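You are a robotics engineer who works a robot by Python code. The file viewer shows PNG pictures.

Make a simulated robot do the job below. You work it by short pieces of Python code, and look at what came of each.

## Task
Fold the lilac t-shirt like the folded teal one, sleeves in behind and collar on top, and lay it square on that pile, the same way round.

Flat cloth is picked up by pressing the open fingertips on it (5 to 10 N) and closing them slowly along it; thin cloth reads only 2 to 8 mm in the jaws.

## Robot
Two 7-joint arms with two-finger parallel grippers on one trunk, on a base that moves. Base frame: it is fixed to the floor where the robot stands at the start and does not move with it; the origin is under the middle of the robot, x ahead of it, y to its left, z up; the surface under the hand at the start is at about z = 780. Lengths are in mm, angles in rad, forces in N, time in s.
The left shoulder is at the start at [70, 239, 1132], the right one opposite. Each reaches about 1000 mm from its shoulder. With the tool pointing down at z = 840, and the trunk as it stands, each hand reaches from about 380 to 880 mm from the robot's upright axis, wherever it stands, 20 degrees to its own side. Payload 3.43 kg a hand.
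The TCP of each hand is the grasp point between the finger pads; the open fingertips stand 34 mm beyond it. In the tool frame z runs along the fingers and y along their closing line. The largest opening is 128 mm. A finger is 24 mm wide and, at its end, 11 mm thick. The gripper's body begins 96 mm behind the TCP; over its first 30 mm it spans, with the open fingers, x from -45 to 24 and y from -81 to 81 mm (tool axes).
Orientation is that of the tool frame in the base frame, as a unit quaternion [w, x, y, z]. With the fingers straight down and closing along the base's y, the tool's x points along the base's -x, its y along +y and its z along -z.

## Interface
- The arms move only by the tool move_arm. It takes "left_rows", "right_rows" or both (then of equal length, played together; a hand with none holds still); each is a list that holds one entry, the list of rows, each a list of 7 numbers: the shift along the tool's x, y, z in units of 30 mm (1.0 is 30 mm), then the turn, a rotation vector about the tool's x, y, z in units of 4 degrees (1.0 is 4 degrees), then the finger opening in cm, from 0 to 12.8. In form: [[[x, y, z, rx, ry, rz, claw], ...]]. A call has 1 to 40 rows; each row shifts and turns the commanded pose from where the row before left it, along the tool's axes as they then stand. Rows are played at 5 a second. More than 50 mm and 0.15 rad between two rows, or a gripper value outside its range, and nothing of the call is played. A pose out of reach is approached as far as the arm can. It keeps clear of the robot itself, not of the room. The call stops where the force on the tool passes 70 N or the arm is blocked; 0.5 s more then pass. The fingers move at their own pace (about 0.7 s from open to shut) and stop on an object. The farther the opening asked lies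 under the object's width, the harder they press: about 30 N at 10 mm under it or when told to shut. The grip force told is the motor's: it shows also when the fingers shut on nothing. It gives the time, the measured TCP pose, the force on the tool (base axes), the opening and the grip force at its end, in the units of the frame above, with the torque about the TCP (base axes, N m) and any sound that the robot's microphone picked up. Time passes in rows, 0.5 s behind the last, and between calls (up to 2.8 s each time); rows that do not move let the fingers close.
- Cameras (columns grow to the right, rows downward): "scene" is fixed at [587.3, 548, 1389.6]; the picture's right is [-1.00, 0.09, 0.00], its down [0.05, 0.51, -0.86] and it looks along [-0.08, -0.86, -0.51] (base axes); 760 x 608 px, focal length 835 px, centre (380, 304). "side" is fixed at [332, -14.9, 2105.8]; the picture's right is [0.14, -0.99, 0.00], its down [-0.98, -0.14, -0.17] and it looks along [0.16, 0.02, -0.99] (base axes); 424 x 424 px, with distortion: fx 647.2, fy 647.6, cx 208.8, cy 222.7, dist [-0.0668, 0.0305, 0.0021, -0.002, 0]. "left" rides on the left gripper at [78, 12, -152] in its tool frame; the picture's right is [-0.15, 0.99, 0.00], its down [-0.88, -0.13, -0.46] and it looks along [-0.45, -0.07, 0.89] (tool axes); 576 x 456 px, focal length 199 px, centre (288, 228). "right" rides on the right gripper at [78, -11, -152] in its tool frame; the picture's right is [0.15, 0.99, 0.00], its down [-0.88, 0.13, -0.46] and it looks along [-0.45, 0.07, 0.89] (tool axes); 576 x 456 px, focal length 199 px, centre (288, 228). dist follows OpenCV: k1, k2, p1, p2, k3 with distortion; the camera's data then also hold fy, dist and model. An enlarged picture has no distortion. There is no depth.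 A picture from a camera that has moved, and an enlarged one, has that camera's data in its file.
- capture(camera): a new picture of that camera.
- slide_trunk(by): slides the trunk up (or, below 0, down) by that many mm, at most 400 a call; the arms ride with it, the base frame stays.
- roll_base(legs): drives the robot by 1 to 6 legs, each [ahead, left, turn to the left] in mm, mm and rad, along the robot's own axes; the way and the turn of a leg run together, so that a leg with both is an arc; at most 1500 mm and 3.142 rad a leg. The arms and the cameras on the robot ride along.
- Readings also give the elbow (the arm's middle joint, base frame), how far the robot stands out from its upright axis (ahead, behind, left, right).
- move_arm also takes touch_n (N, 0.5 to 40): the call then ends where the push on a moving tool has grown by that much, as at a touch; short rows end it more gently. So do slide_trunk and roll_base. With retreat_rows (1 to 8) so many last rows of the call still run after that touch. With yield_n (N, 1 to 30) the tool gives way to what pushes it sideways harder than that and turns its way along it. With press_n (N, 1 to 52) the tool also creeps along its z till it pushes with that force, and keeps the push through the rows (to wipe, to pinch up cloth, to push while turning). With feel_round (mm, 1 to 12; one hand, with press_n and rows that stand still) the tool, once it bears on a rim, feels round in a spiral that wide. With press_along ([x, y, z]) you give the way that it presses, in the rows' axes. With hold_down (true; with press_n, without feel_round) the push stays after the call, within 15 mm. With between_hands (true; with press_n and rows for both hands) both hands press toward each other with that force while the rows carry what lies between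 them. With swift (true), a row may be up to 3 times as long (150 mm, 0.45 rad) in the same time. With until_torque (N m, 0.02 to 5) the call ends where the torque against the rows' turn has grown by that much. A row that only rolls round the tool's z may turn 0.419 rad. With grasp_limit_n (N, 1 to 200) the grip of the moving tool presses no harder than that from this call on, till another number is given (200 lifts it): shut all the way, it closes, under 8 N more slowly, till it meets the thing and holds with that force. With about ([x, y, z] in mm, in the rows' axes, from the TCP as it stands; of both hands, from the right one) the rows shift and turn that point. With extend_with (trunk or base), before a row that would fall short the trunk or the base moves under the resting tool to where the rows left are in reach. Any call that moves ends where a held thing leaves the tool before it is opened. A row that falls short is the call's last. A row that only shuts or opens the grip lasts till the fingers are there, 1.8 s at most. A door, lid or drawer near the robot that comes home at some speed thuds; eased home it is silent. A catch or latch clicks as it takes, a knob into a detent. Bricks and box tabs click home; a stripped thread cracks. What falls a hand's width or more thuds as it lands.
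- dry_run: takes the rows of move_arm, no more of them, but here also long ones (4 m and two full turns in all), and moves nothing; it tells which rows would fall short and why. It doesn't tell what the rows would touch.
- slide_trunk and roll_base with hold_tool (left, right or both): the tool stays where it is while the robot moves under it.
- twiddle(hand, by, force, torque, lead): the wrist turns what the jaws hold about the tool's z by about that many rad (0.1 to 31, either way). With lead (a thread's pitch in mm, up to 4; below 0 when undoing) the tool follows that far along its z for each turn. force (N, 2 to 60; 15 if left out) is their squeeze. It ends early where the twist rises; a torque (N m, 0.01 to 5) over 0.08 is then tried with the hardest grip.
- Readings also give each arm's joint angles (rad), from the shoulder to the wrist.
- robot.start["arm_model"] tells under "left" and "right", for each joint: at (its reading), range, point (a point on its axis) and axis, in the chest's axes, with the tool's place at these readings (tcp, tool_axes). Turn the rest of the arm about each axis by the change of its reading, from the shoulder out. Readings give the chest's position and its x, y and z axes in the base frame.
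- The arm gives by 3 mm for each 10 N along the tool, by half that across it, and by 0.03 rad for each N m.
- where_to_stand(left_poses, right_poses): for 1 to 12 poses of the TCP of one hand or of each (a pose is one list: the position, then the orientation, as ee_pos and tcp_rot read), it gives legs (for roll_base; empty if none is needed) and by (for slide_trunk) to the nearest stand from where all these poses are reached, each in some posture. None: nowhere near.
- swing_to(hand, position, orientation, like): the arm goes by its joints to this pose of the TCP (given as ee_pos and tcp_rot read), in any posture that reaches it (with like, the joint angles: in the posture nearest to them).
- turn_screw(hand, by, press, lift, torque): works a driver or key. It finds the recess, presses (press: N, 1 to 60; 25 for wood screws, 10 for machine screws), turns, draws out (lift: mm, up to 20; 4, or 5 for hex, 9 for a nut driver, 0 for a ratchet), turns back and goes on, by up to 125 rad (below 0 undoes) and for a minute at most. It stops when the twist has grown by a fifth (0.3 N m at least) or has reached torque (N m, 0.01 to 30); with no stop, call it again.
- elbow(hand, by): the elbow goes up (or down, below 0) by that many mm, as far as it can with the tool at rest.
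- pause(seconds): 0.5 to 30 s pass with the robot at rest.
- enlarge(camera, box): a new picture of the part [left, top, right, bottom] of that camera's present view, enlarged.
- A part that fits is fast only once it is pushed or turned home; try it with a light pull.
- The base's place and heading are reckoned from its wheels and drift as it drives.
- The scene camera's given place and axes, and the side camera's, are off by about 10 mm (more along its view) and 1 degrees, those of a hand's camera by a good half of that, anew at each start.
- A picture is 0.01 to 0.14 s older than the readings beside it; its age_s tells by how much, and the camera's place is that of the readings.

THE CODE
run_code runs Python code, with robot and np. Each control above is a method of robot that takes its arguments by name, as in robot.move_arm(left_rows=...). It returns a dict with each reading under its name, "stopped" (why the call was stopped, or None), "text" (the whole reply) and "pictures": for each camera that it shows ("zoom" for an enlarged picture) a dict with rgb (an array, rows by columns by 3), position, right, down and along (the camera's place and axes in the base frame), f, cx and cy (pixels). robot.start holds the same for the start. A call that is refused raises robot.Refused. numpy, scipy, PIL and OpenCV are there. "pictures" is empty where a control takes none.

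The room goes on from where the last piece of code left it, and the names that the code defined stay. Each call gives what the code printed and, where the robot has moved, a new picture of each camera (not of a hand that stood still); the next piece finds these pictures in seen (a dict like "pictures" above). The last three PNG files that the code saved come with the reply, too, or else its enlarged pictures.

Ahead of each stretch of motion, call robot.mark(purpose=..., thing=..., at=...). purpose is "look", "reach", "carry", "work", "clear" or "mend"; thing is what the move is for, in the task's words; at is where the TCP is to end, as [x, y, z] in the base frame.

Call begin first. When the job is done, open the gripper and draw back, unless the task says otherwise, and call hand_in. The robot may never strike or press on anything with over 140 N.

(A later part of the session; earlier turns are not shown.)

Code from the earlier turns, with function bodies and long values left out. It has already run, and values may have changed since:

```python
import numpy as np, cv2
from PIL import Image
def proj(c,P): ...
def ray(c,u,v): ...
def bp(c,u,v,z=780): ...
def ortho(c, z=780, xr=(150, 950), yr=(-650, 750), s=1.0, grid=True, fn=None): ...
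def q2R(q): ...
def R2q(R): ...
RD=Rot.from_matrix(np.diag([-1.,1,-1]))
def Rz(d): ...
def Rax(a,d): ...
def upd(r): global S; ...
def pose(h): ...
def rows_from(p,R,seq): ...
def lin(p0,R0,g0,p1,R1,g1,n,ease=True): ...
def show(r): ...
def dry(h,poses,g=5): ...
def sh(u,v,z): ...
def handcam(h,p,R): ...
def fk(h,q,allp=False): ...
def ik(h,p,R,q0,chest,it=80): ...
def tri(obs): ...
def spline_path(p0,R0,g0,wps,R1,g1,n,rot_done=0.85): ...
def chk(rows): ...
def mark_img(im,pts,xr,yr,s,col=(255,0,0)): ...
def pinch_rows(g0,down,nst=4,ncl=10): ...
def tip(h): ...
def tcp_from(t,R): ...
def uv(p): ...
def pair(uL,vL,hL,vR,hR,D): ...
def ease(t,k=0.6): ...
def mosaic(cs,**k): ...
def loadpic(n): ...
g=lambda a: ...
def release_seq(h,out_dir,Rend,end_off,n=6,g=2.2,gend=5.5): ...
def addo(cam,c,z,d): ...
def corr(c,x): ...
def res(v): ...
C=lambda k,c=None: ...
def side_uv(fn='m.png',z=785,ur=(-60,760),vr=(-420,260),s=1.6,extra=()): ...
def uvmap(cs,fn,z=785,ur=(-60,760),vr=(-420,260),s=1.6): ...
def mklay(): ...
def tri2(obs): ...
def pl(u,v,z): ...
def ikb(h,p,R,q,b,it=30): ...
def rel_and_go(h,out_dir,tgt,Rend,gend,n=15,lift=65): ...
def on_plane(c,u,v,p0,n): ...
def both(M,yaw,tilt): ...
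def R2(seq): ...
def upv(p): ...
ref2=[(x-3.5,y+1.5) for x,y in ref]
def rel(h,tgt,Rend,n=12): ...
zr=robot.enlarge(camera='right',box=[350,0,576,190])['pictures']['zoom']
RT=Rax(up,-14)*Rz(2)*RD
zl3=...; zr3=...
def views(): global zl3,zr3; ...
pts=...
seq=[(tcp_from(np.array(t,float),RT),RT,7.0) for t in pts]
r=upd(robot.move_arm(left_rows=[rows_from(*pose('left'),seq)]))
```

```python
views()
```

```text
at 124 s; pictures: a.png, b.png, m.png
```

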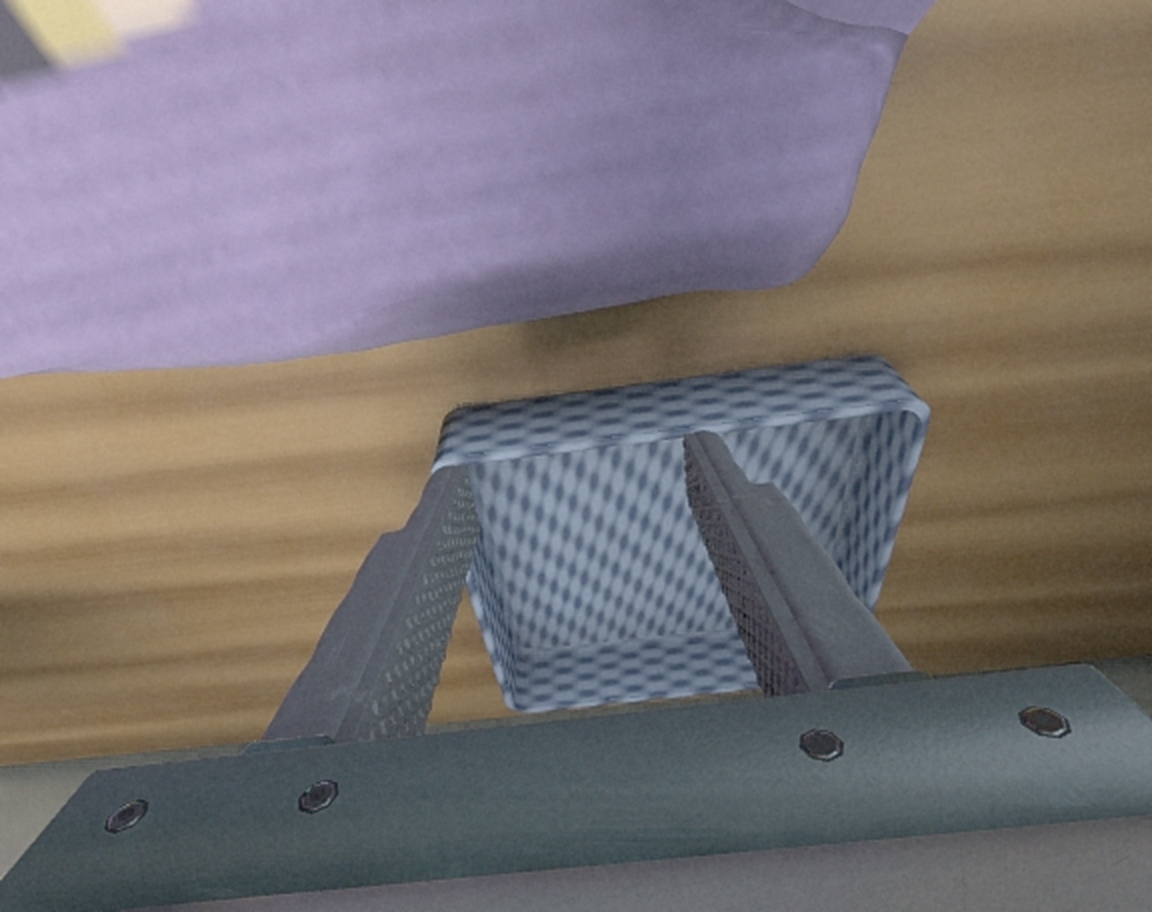

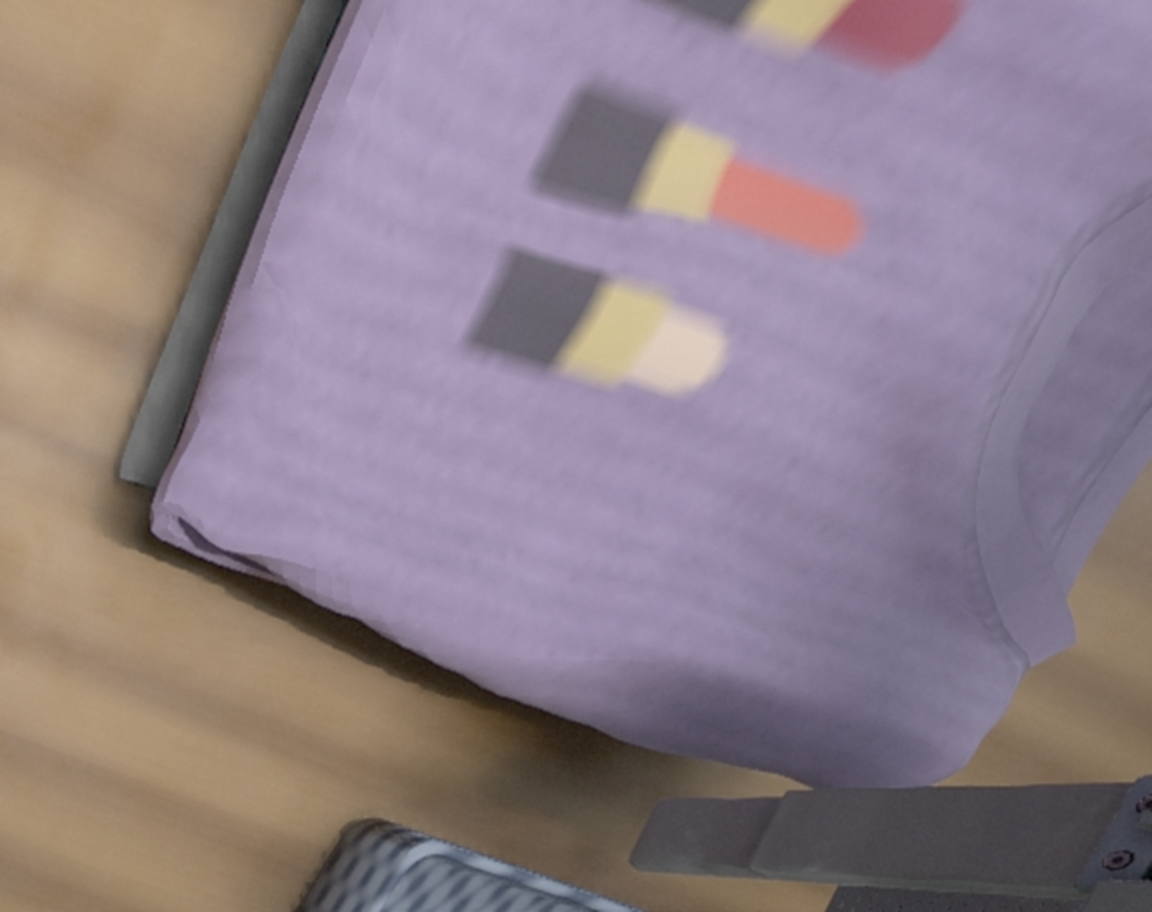

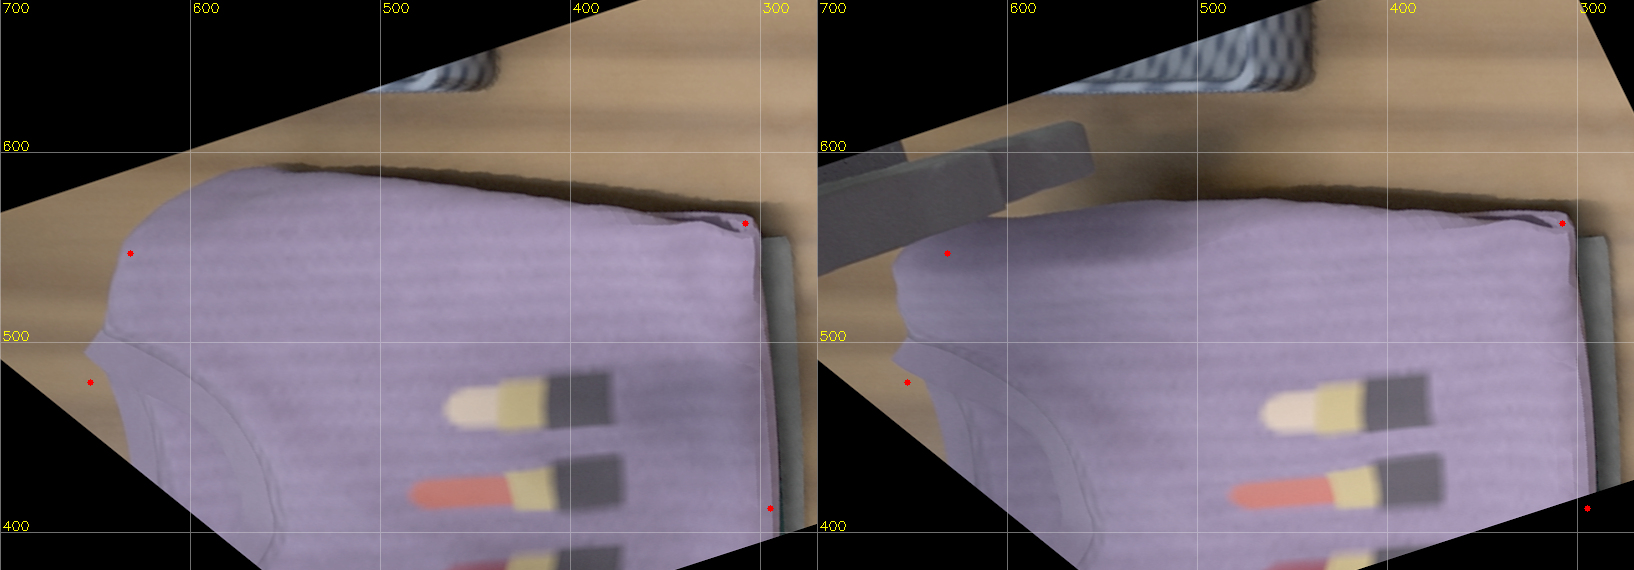

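```python
p,R=pose('left'); tgt=np.array([475,330,1130.])
seq=spline_path(p,R,7.0,[p+[-25,-30,85],tgt],Rz(3.4)*RD,12.0,12,1.0)
rl=rows_from(p,R,seq); print(chk(rl))
robot.mark(purpose='clear',thing='lilac t-shirt on the pile',at=tgt.tolist())
r=upd(robot.move_arm(left_rows=[rl])); show(r)
zl4=robot.enlarge(camera='left',box=[235,5,500,215])['pictures']['zoom']; zr4=robot.enlarge(camera='right',box=[350,0,576,190])['pictures']['zoom']
Image.fromarray(zl4['rgb']).resize((1152,912),Image.LANCZOS).save('a.png'); Image.fromarray(g(zr4['rgb'])).resize((1152,912),Image.LANCZOS).save('b.png')
xr,yr=(220,640),(240,720)
Image.fromarray(np.hstack([mark_img(mosaic([C(k,c)],z=838,xr=xr,yr=yr,s=1.7),ref2,xr,yr,1.7) for k,c in (('left',zl4),('right',zr4))])).save('m.png')
```

```text
(35.2, 0.02)
stopped None
time 126.9
left_ee_pos [474.3, 329.3, 1129.4]
left_force [0.1, -0.2, 0.3]
left_grip_width 120.6
left_grasp_force 0.1
left_joint angles [1.566, 0.077, -1.52, 1.62, 1.56, -1.618, 0.922]
left_elbow [223.0, 561.0, 1351.0]
right_ee_pos [689.8, 171.0, 1098.8]
right_force [-0.9, -0.1, -0.3]
right_grip_width 89.6
right_grasp_force 0.1
right_joint angles [1.759, 0.916, -1.885, 1.712, -1.482, 1.405, -1.857]
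right_elbow [613.0, -153.0, 1394.9]
robot x, y, heading [-15.6, 57.8, 0.687]
chest position [-7.4, 61.1, 1351.2]
at 127 s; pictures: scene, left, side, a.png, b.png, m.png
```

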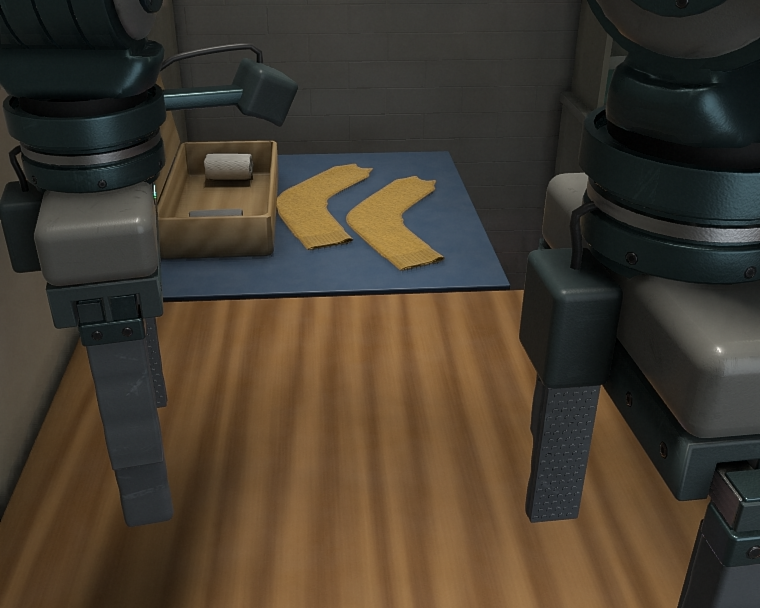

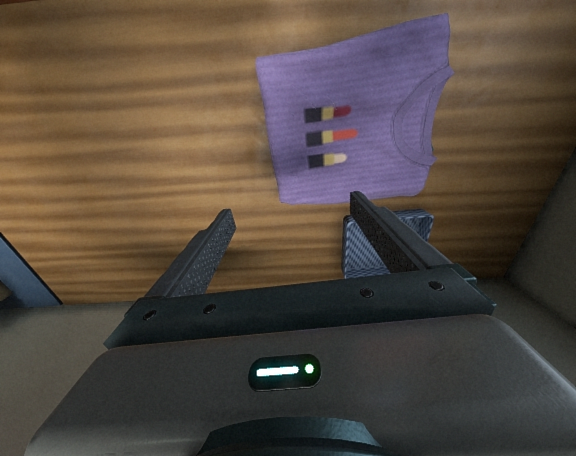

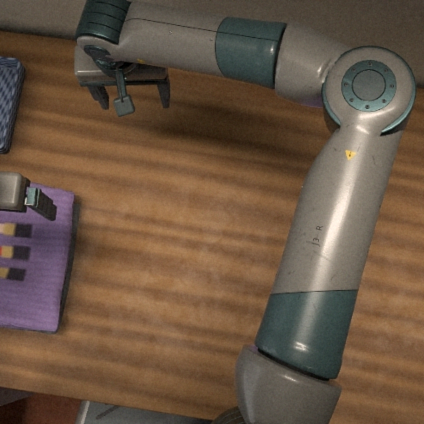

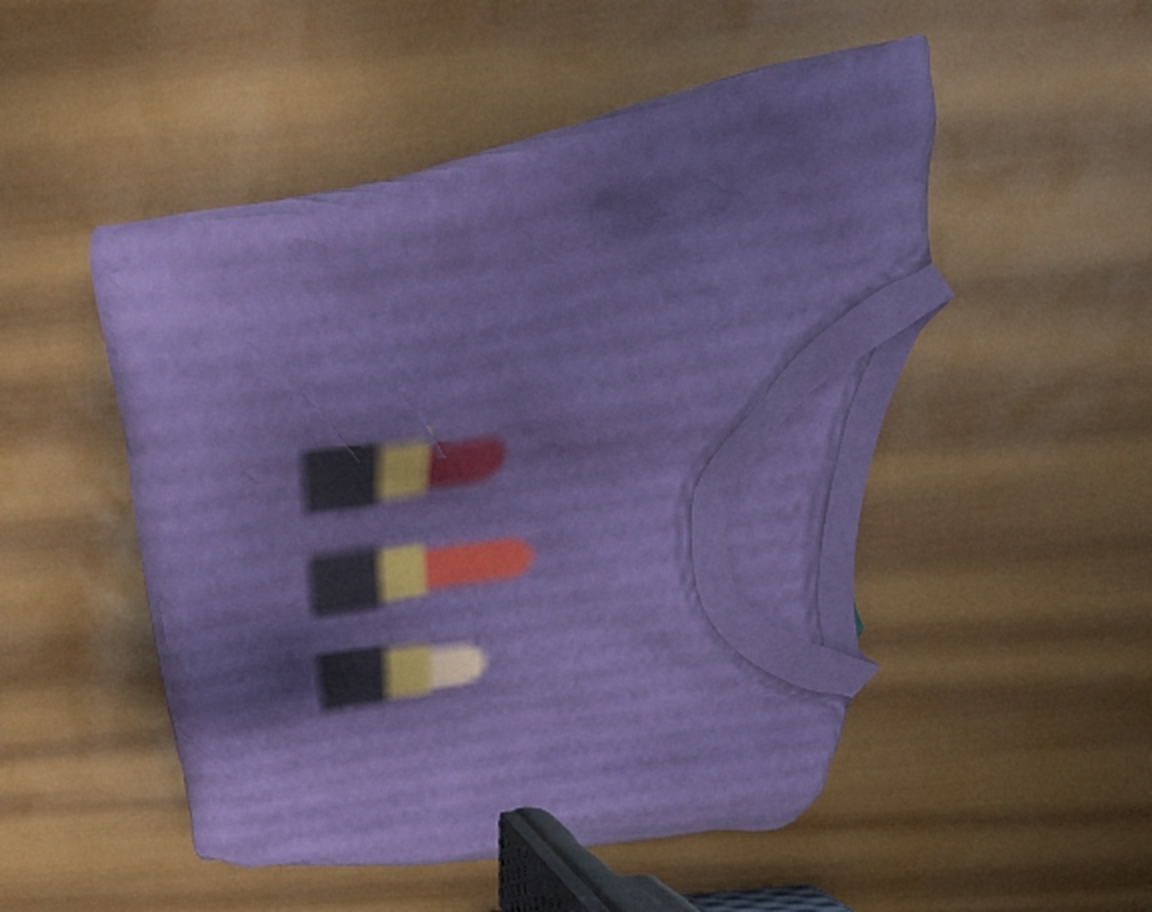

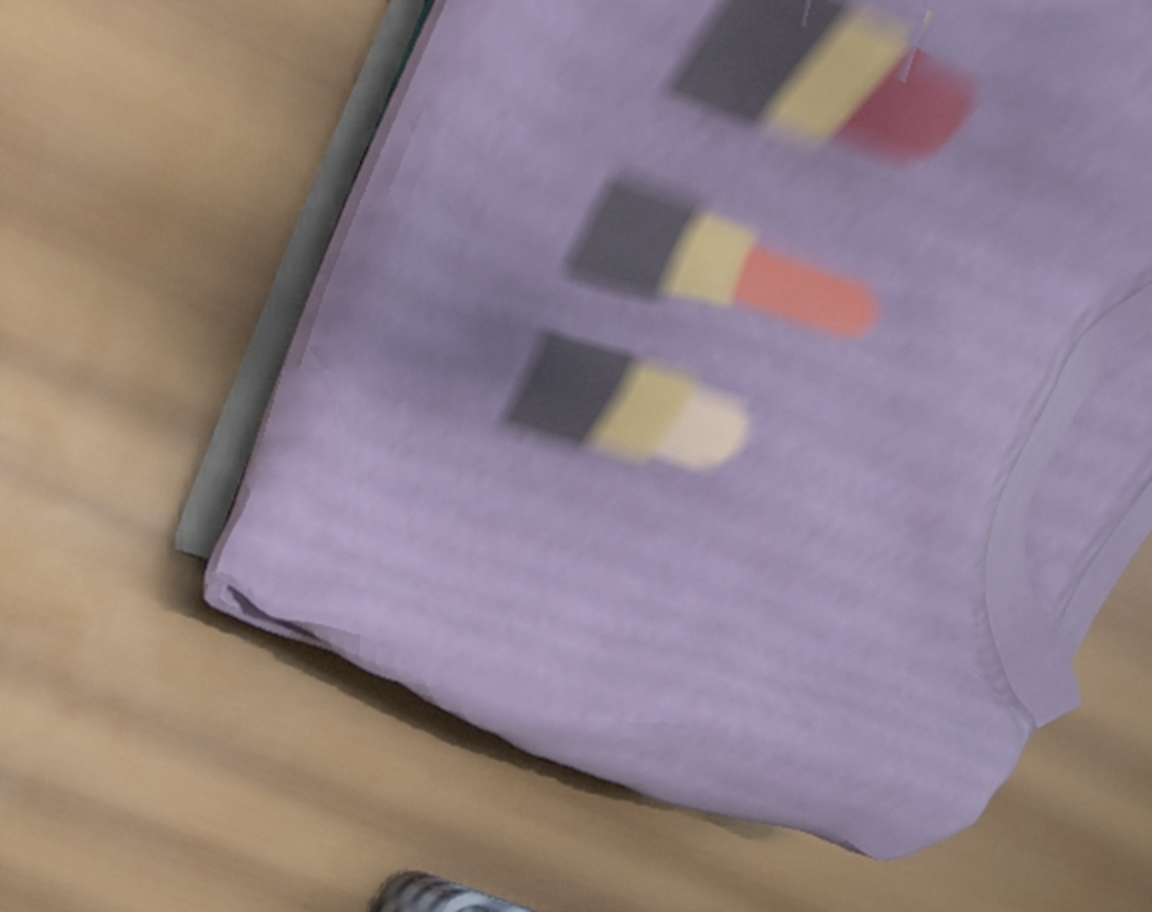

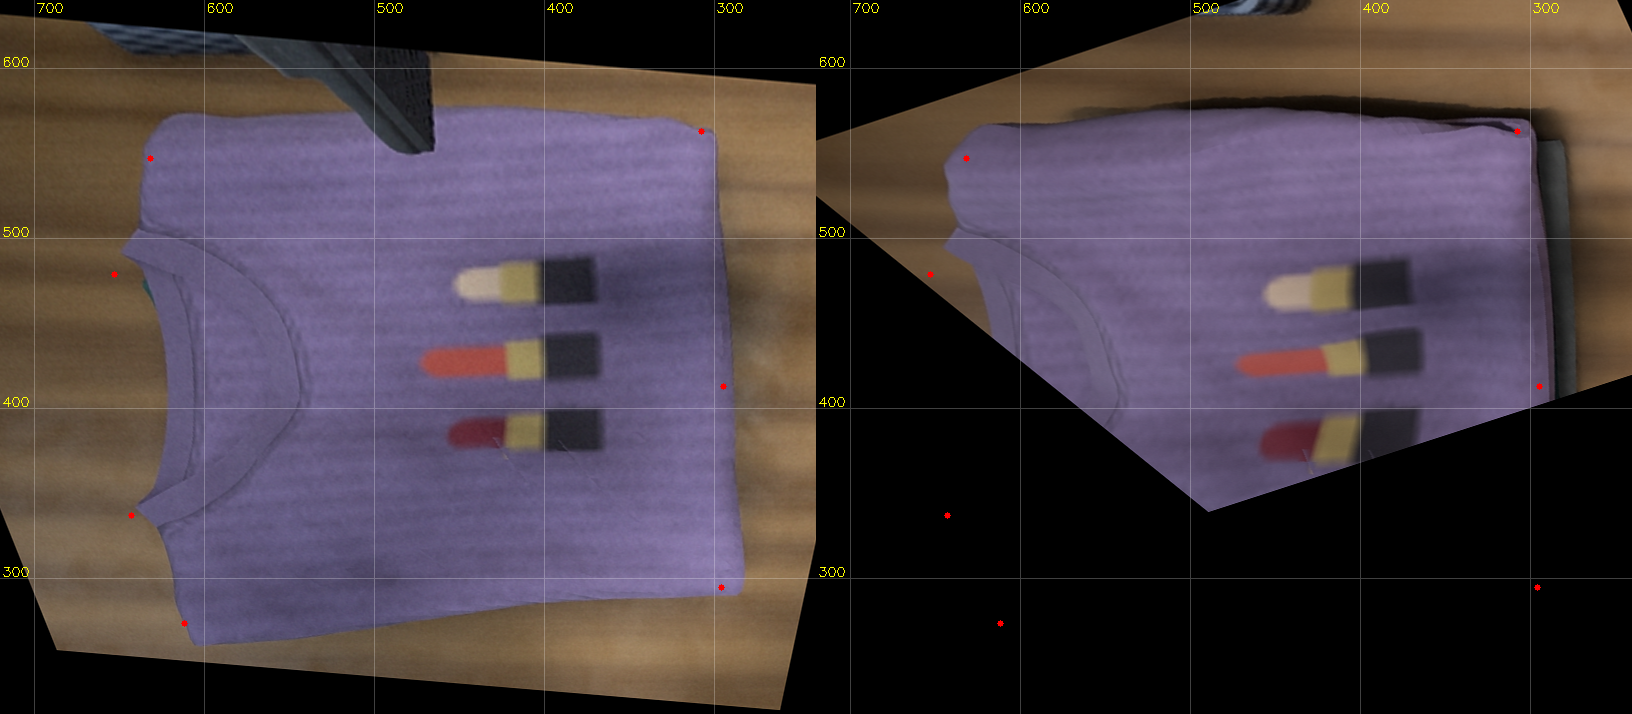

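Request:
hand_in()

```text
Handed in.
```

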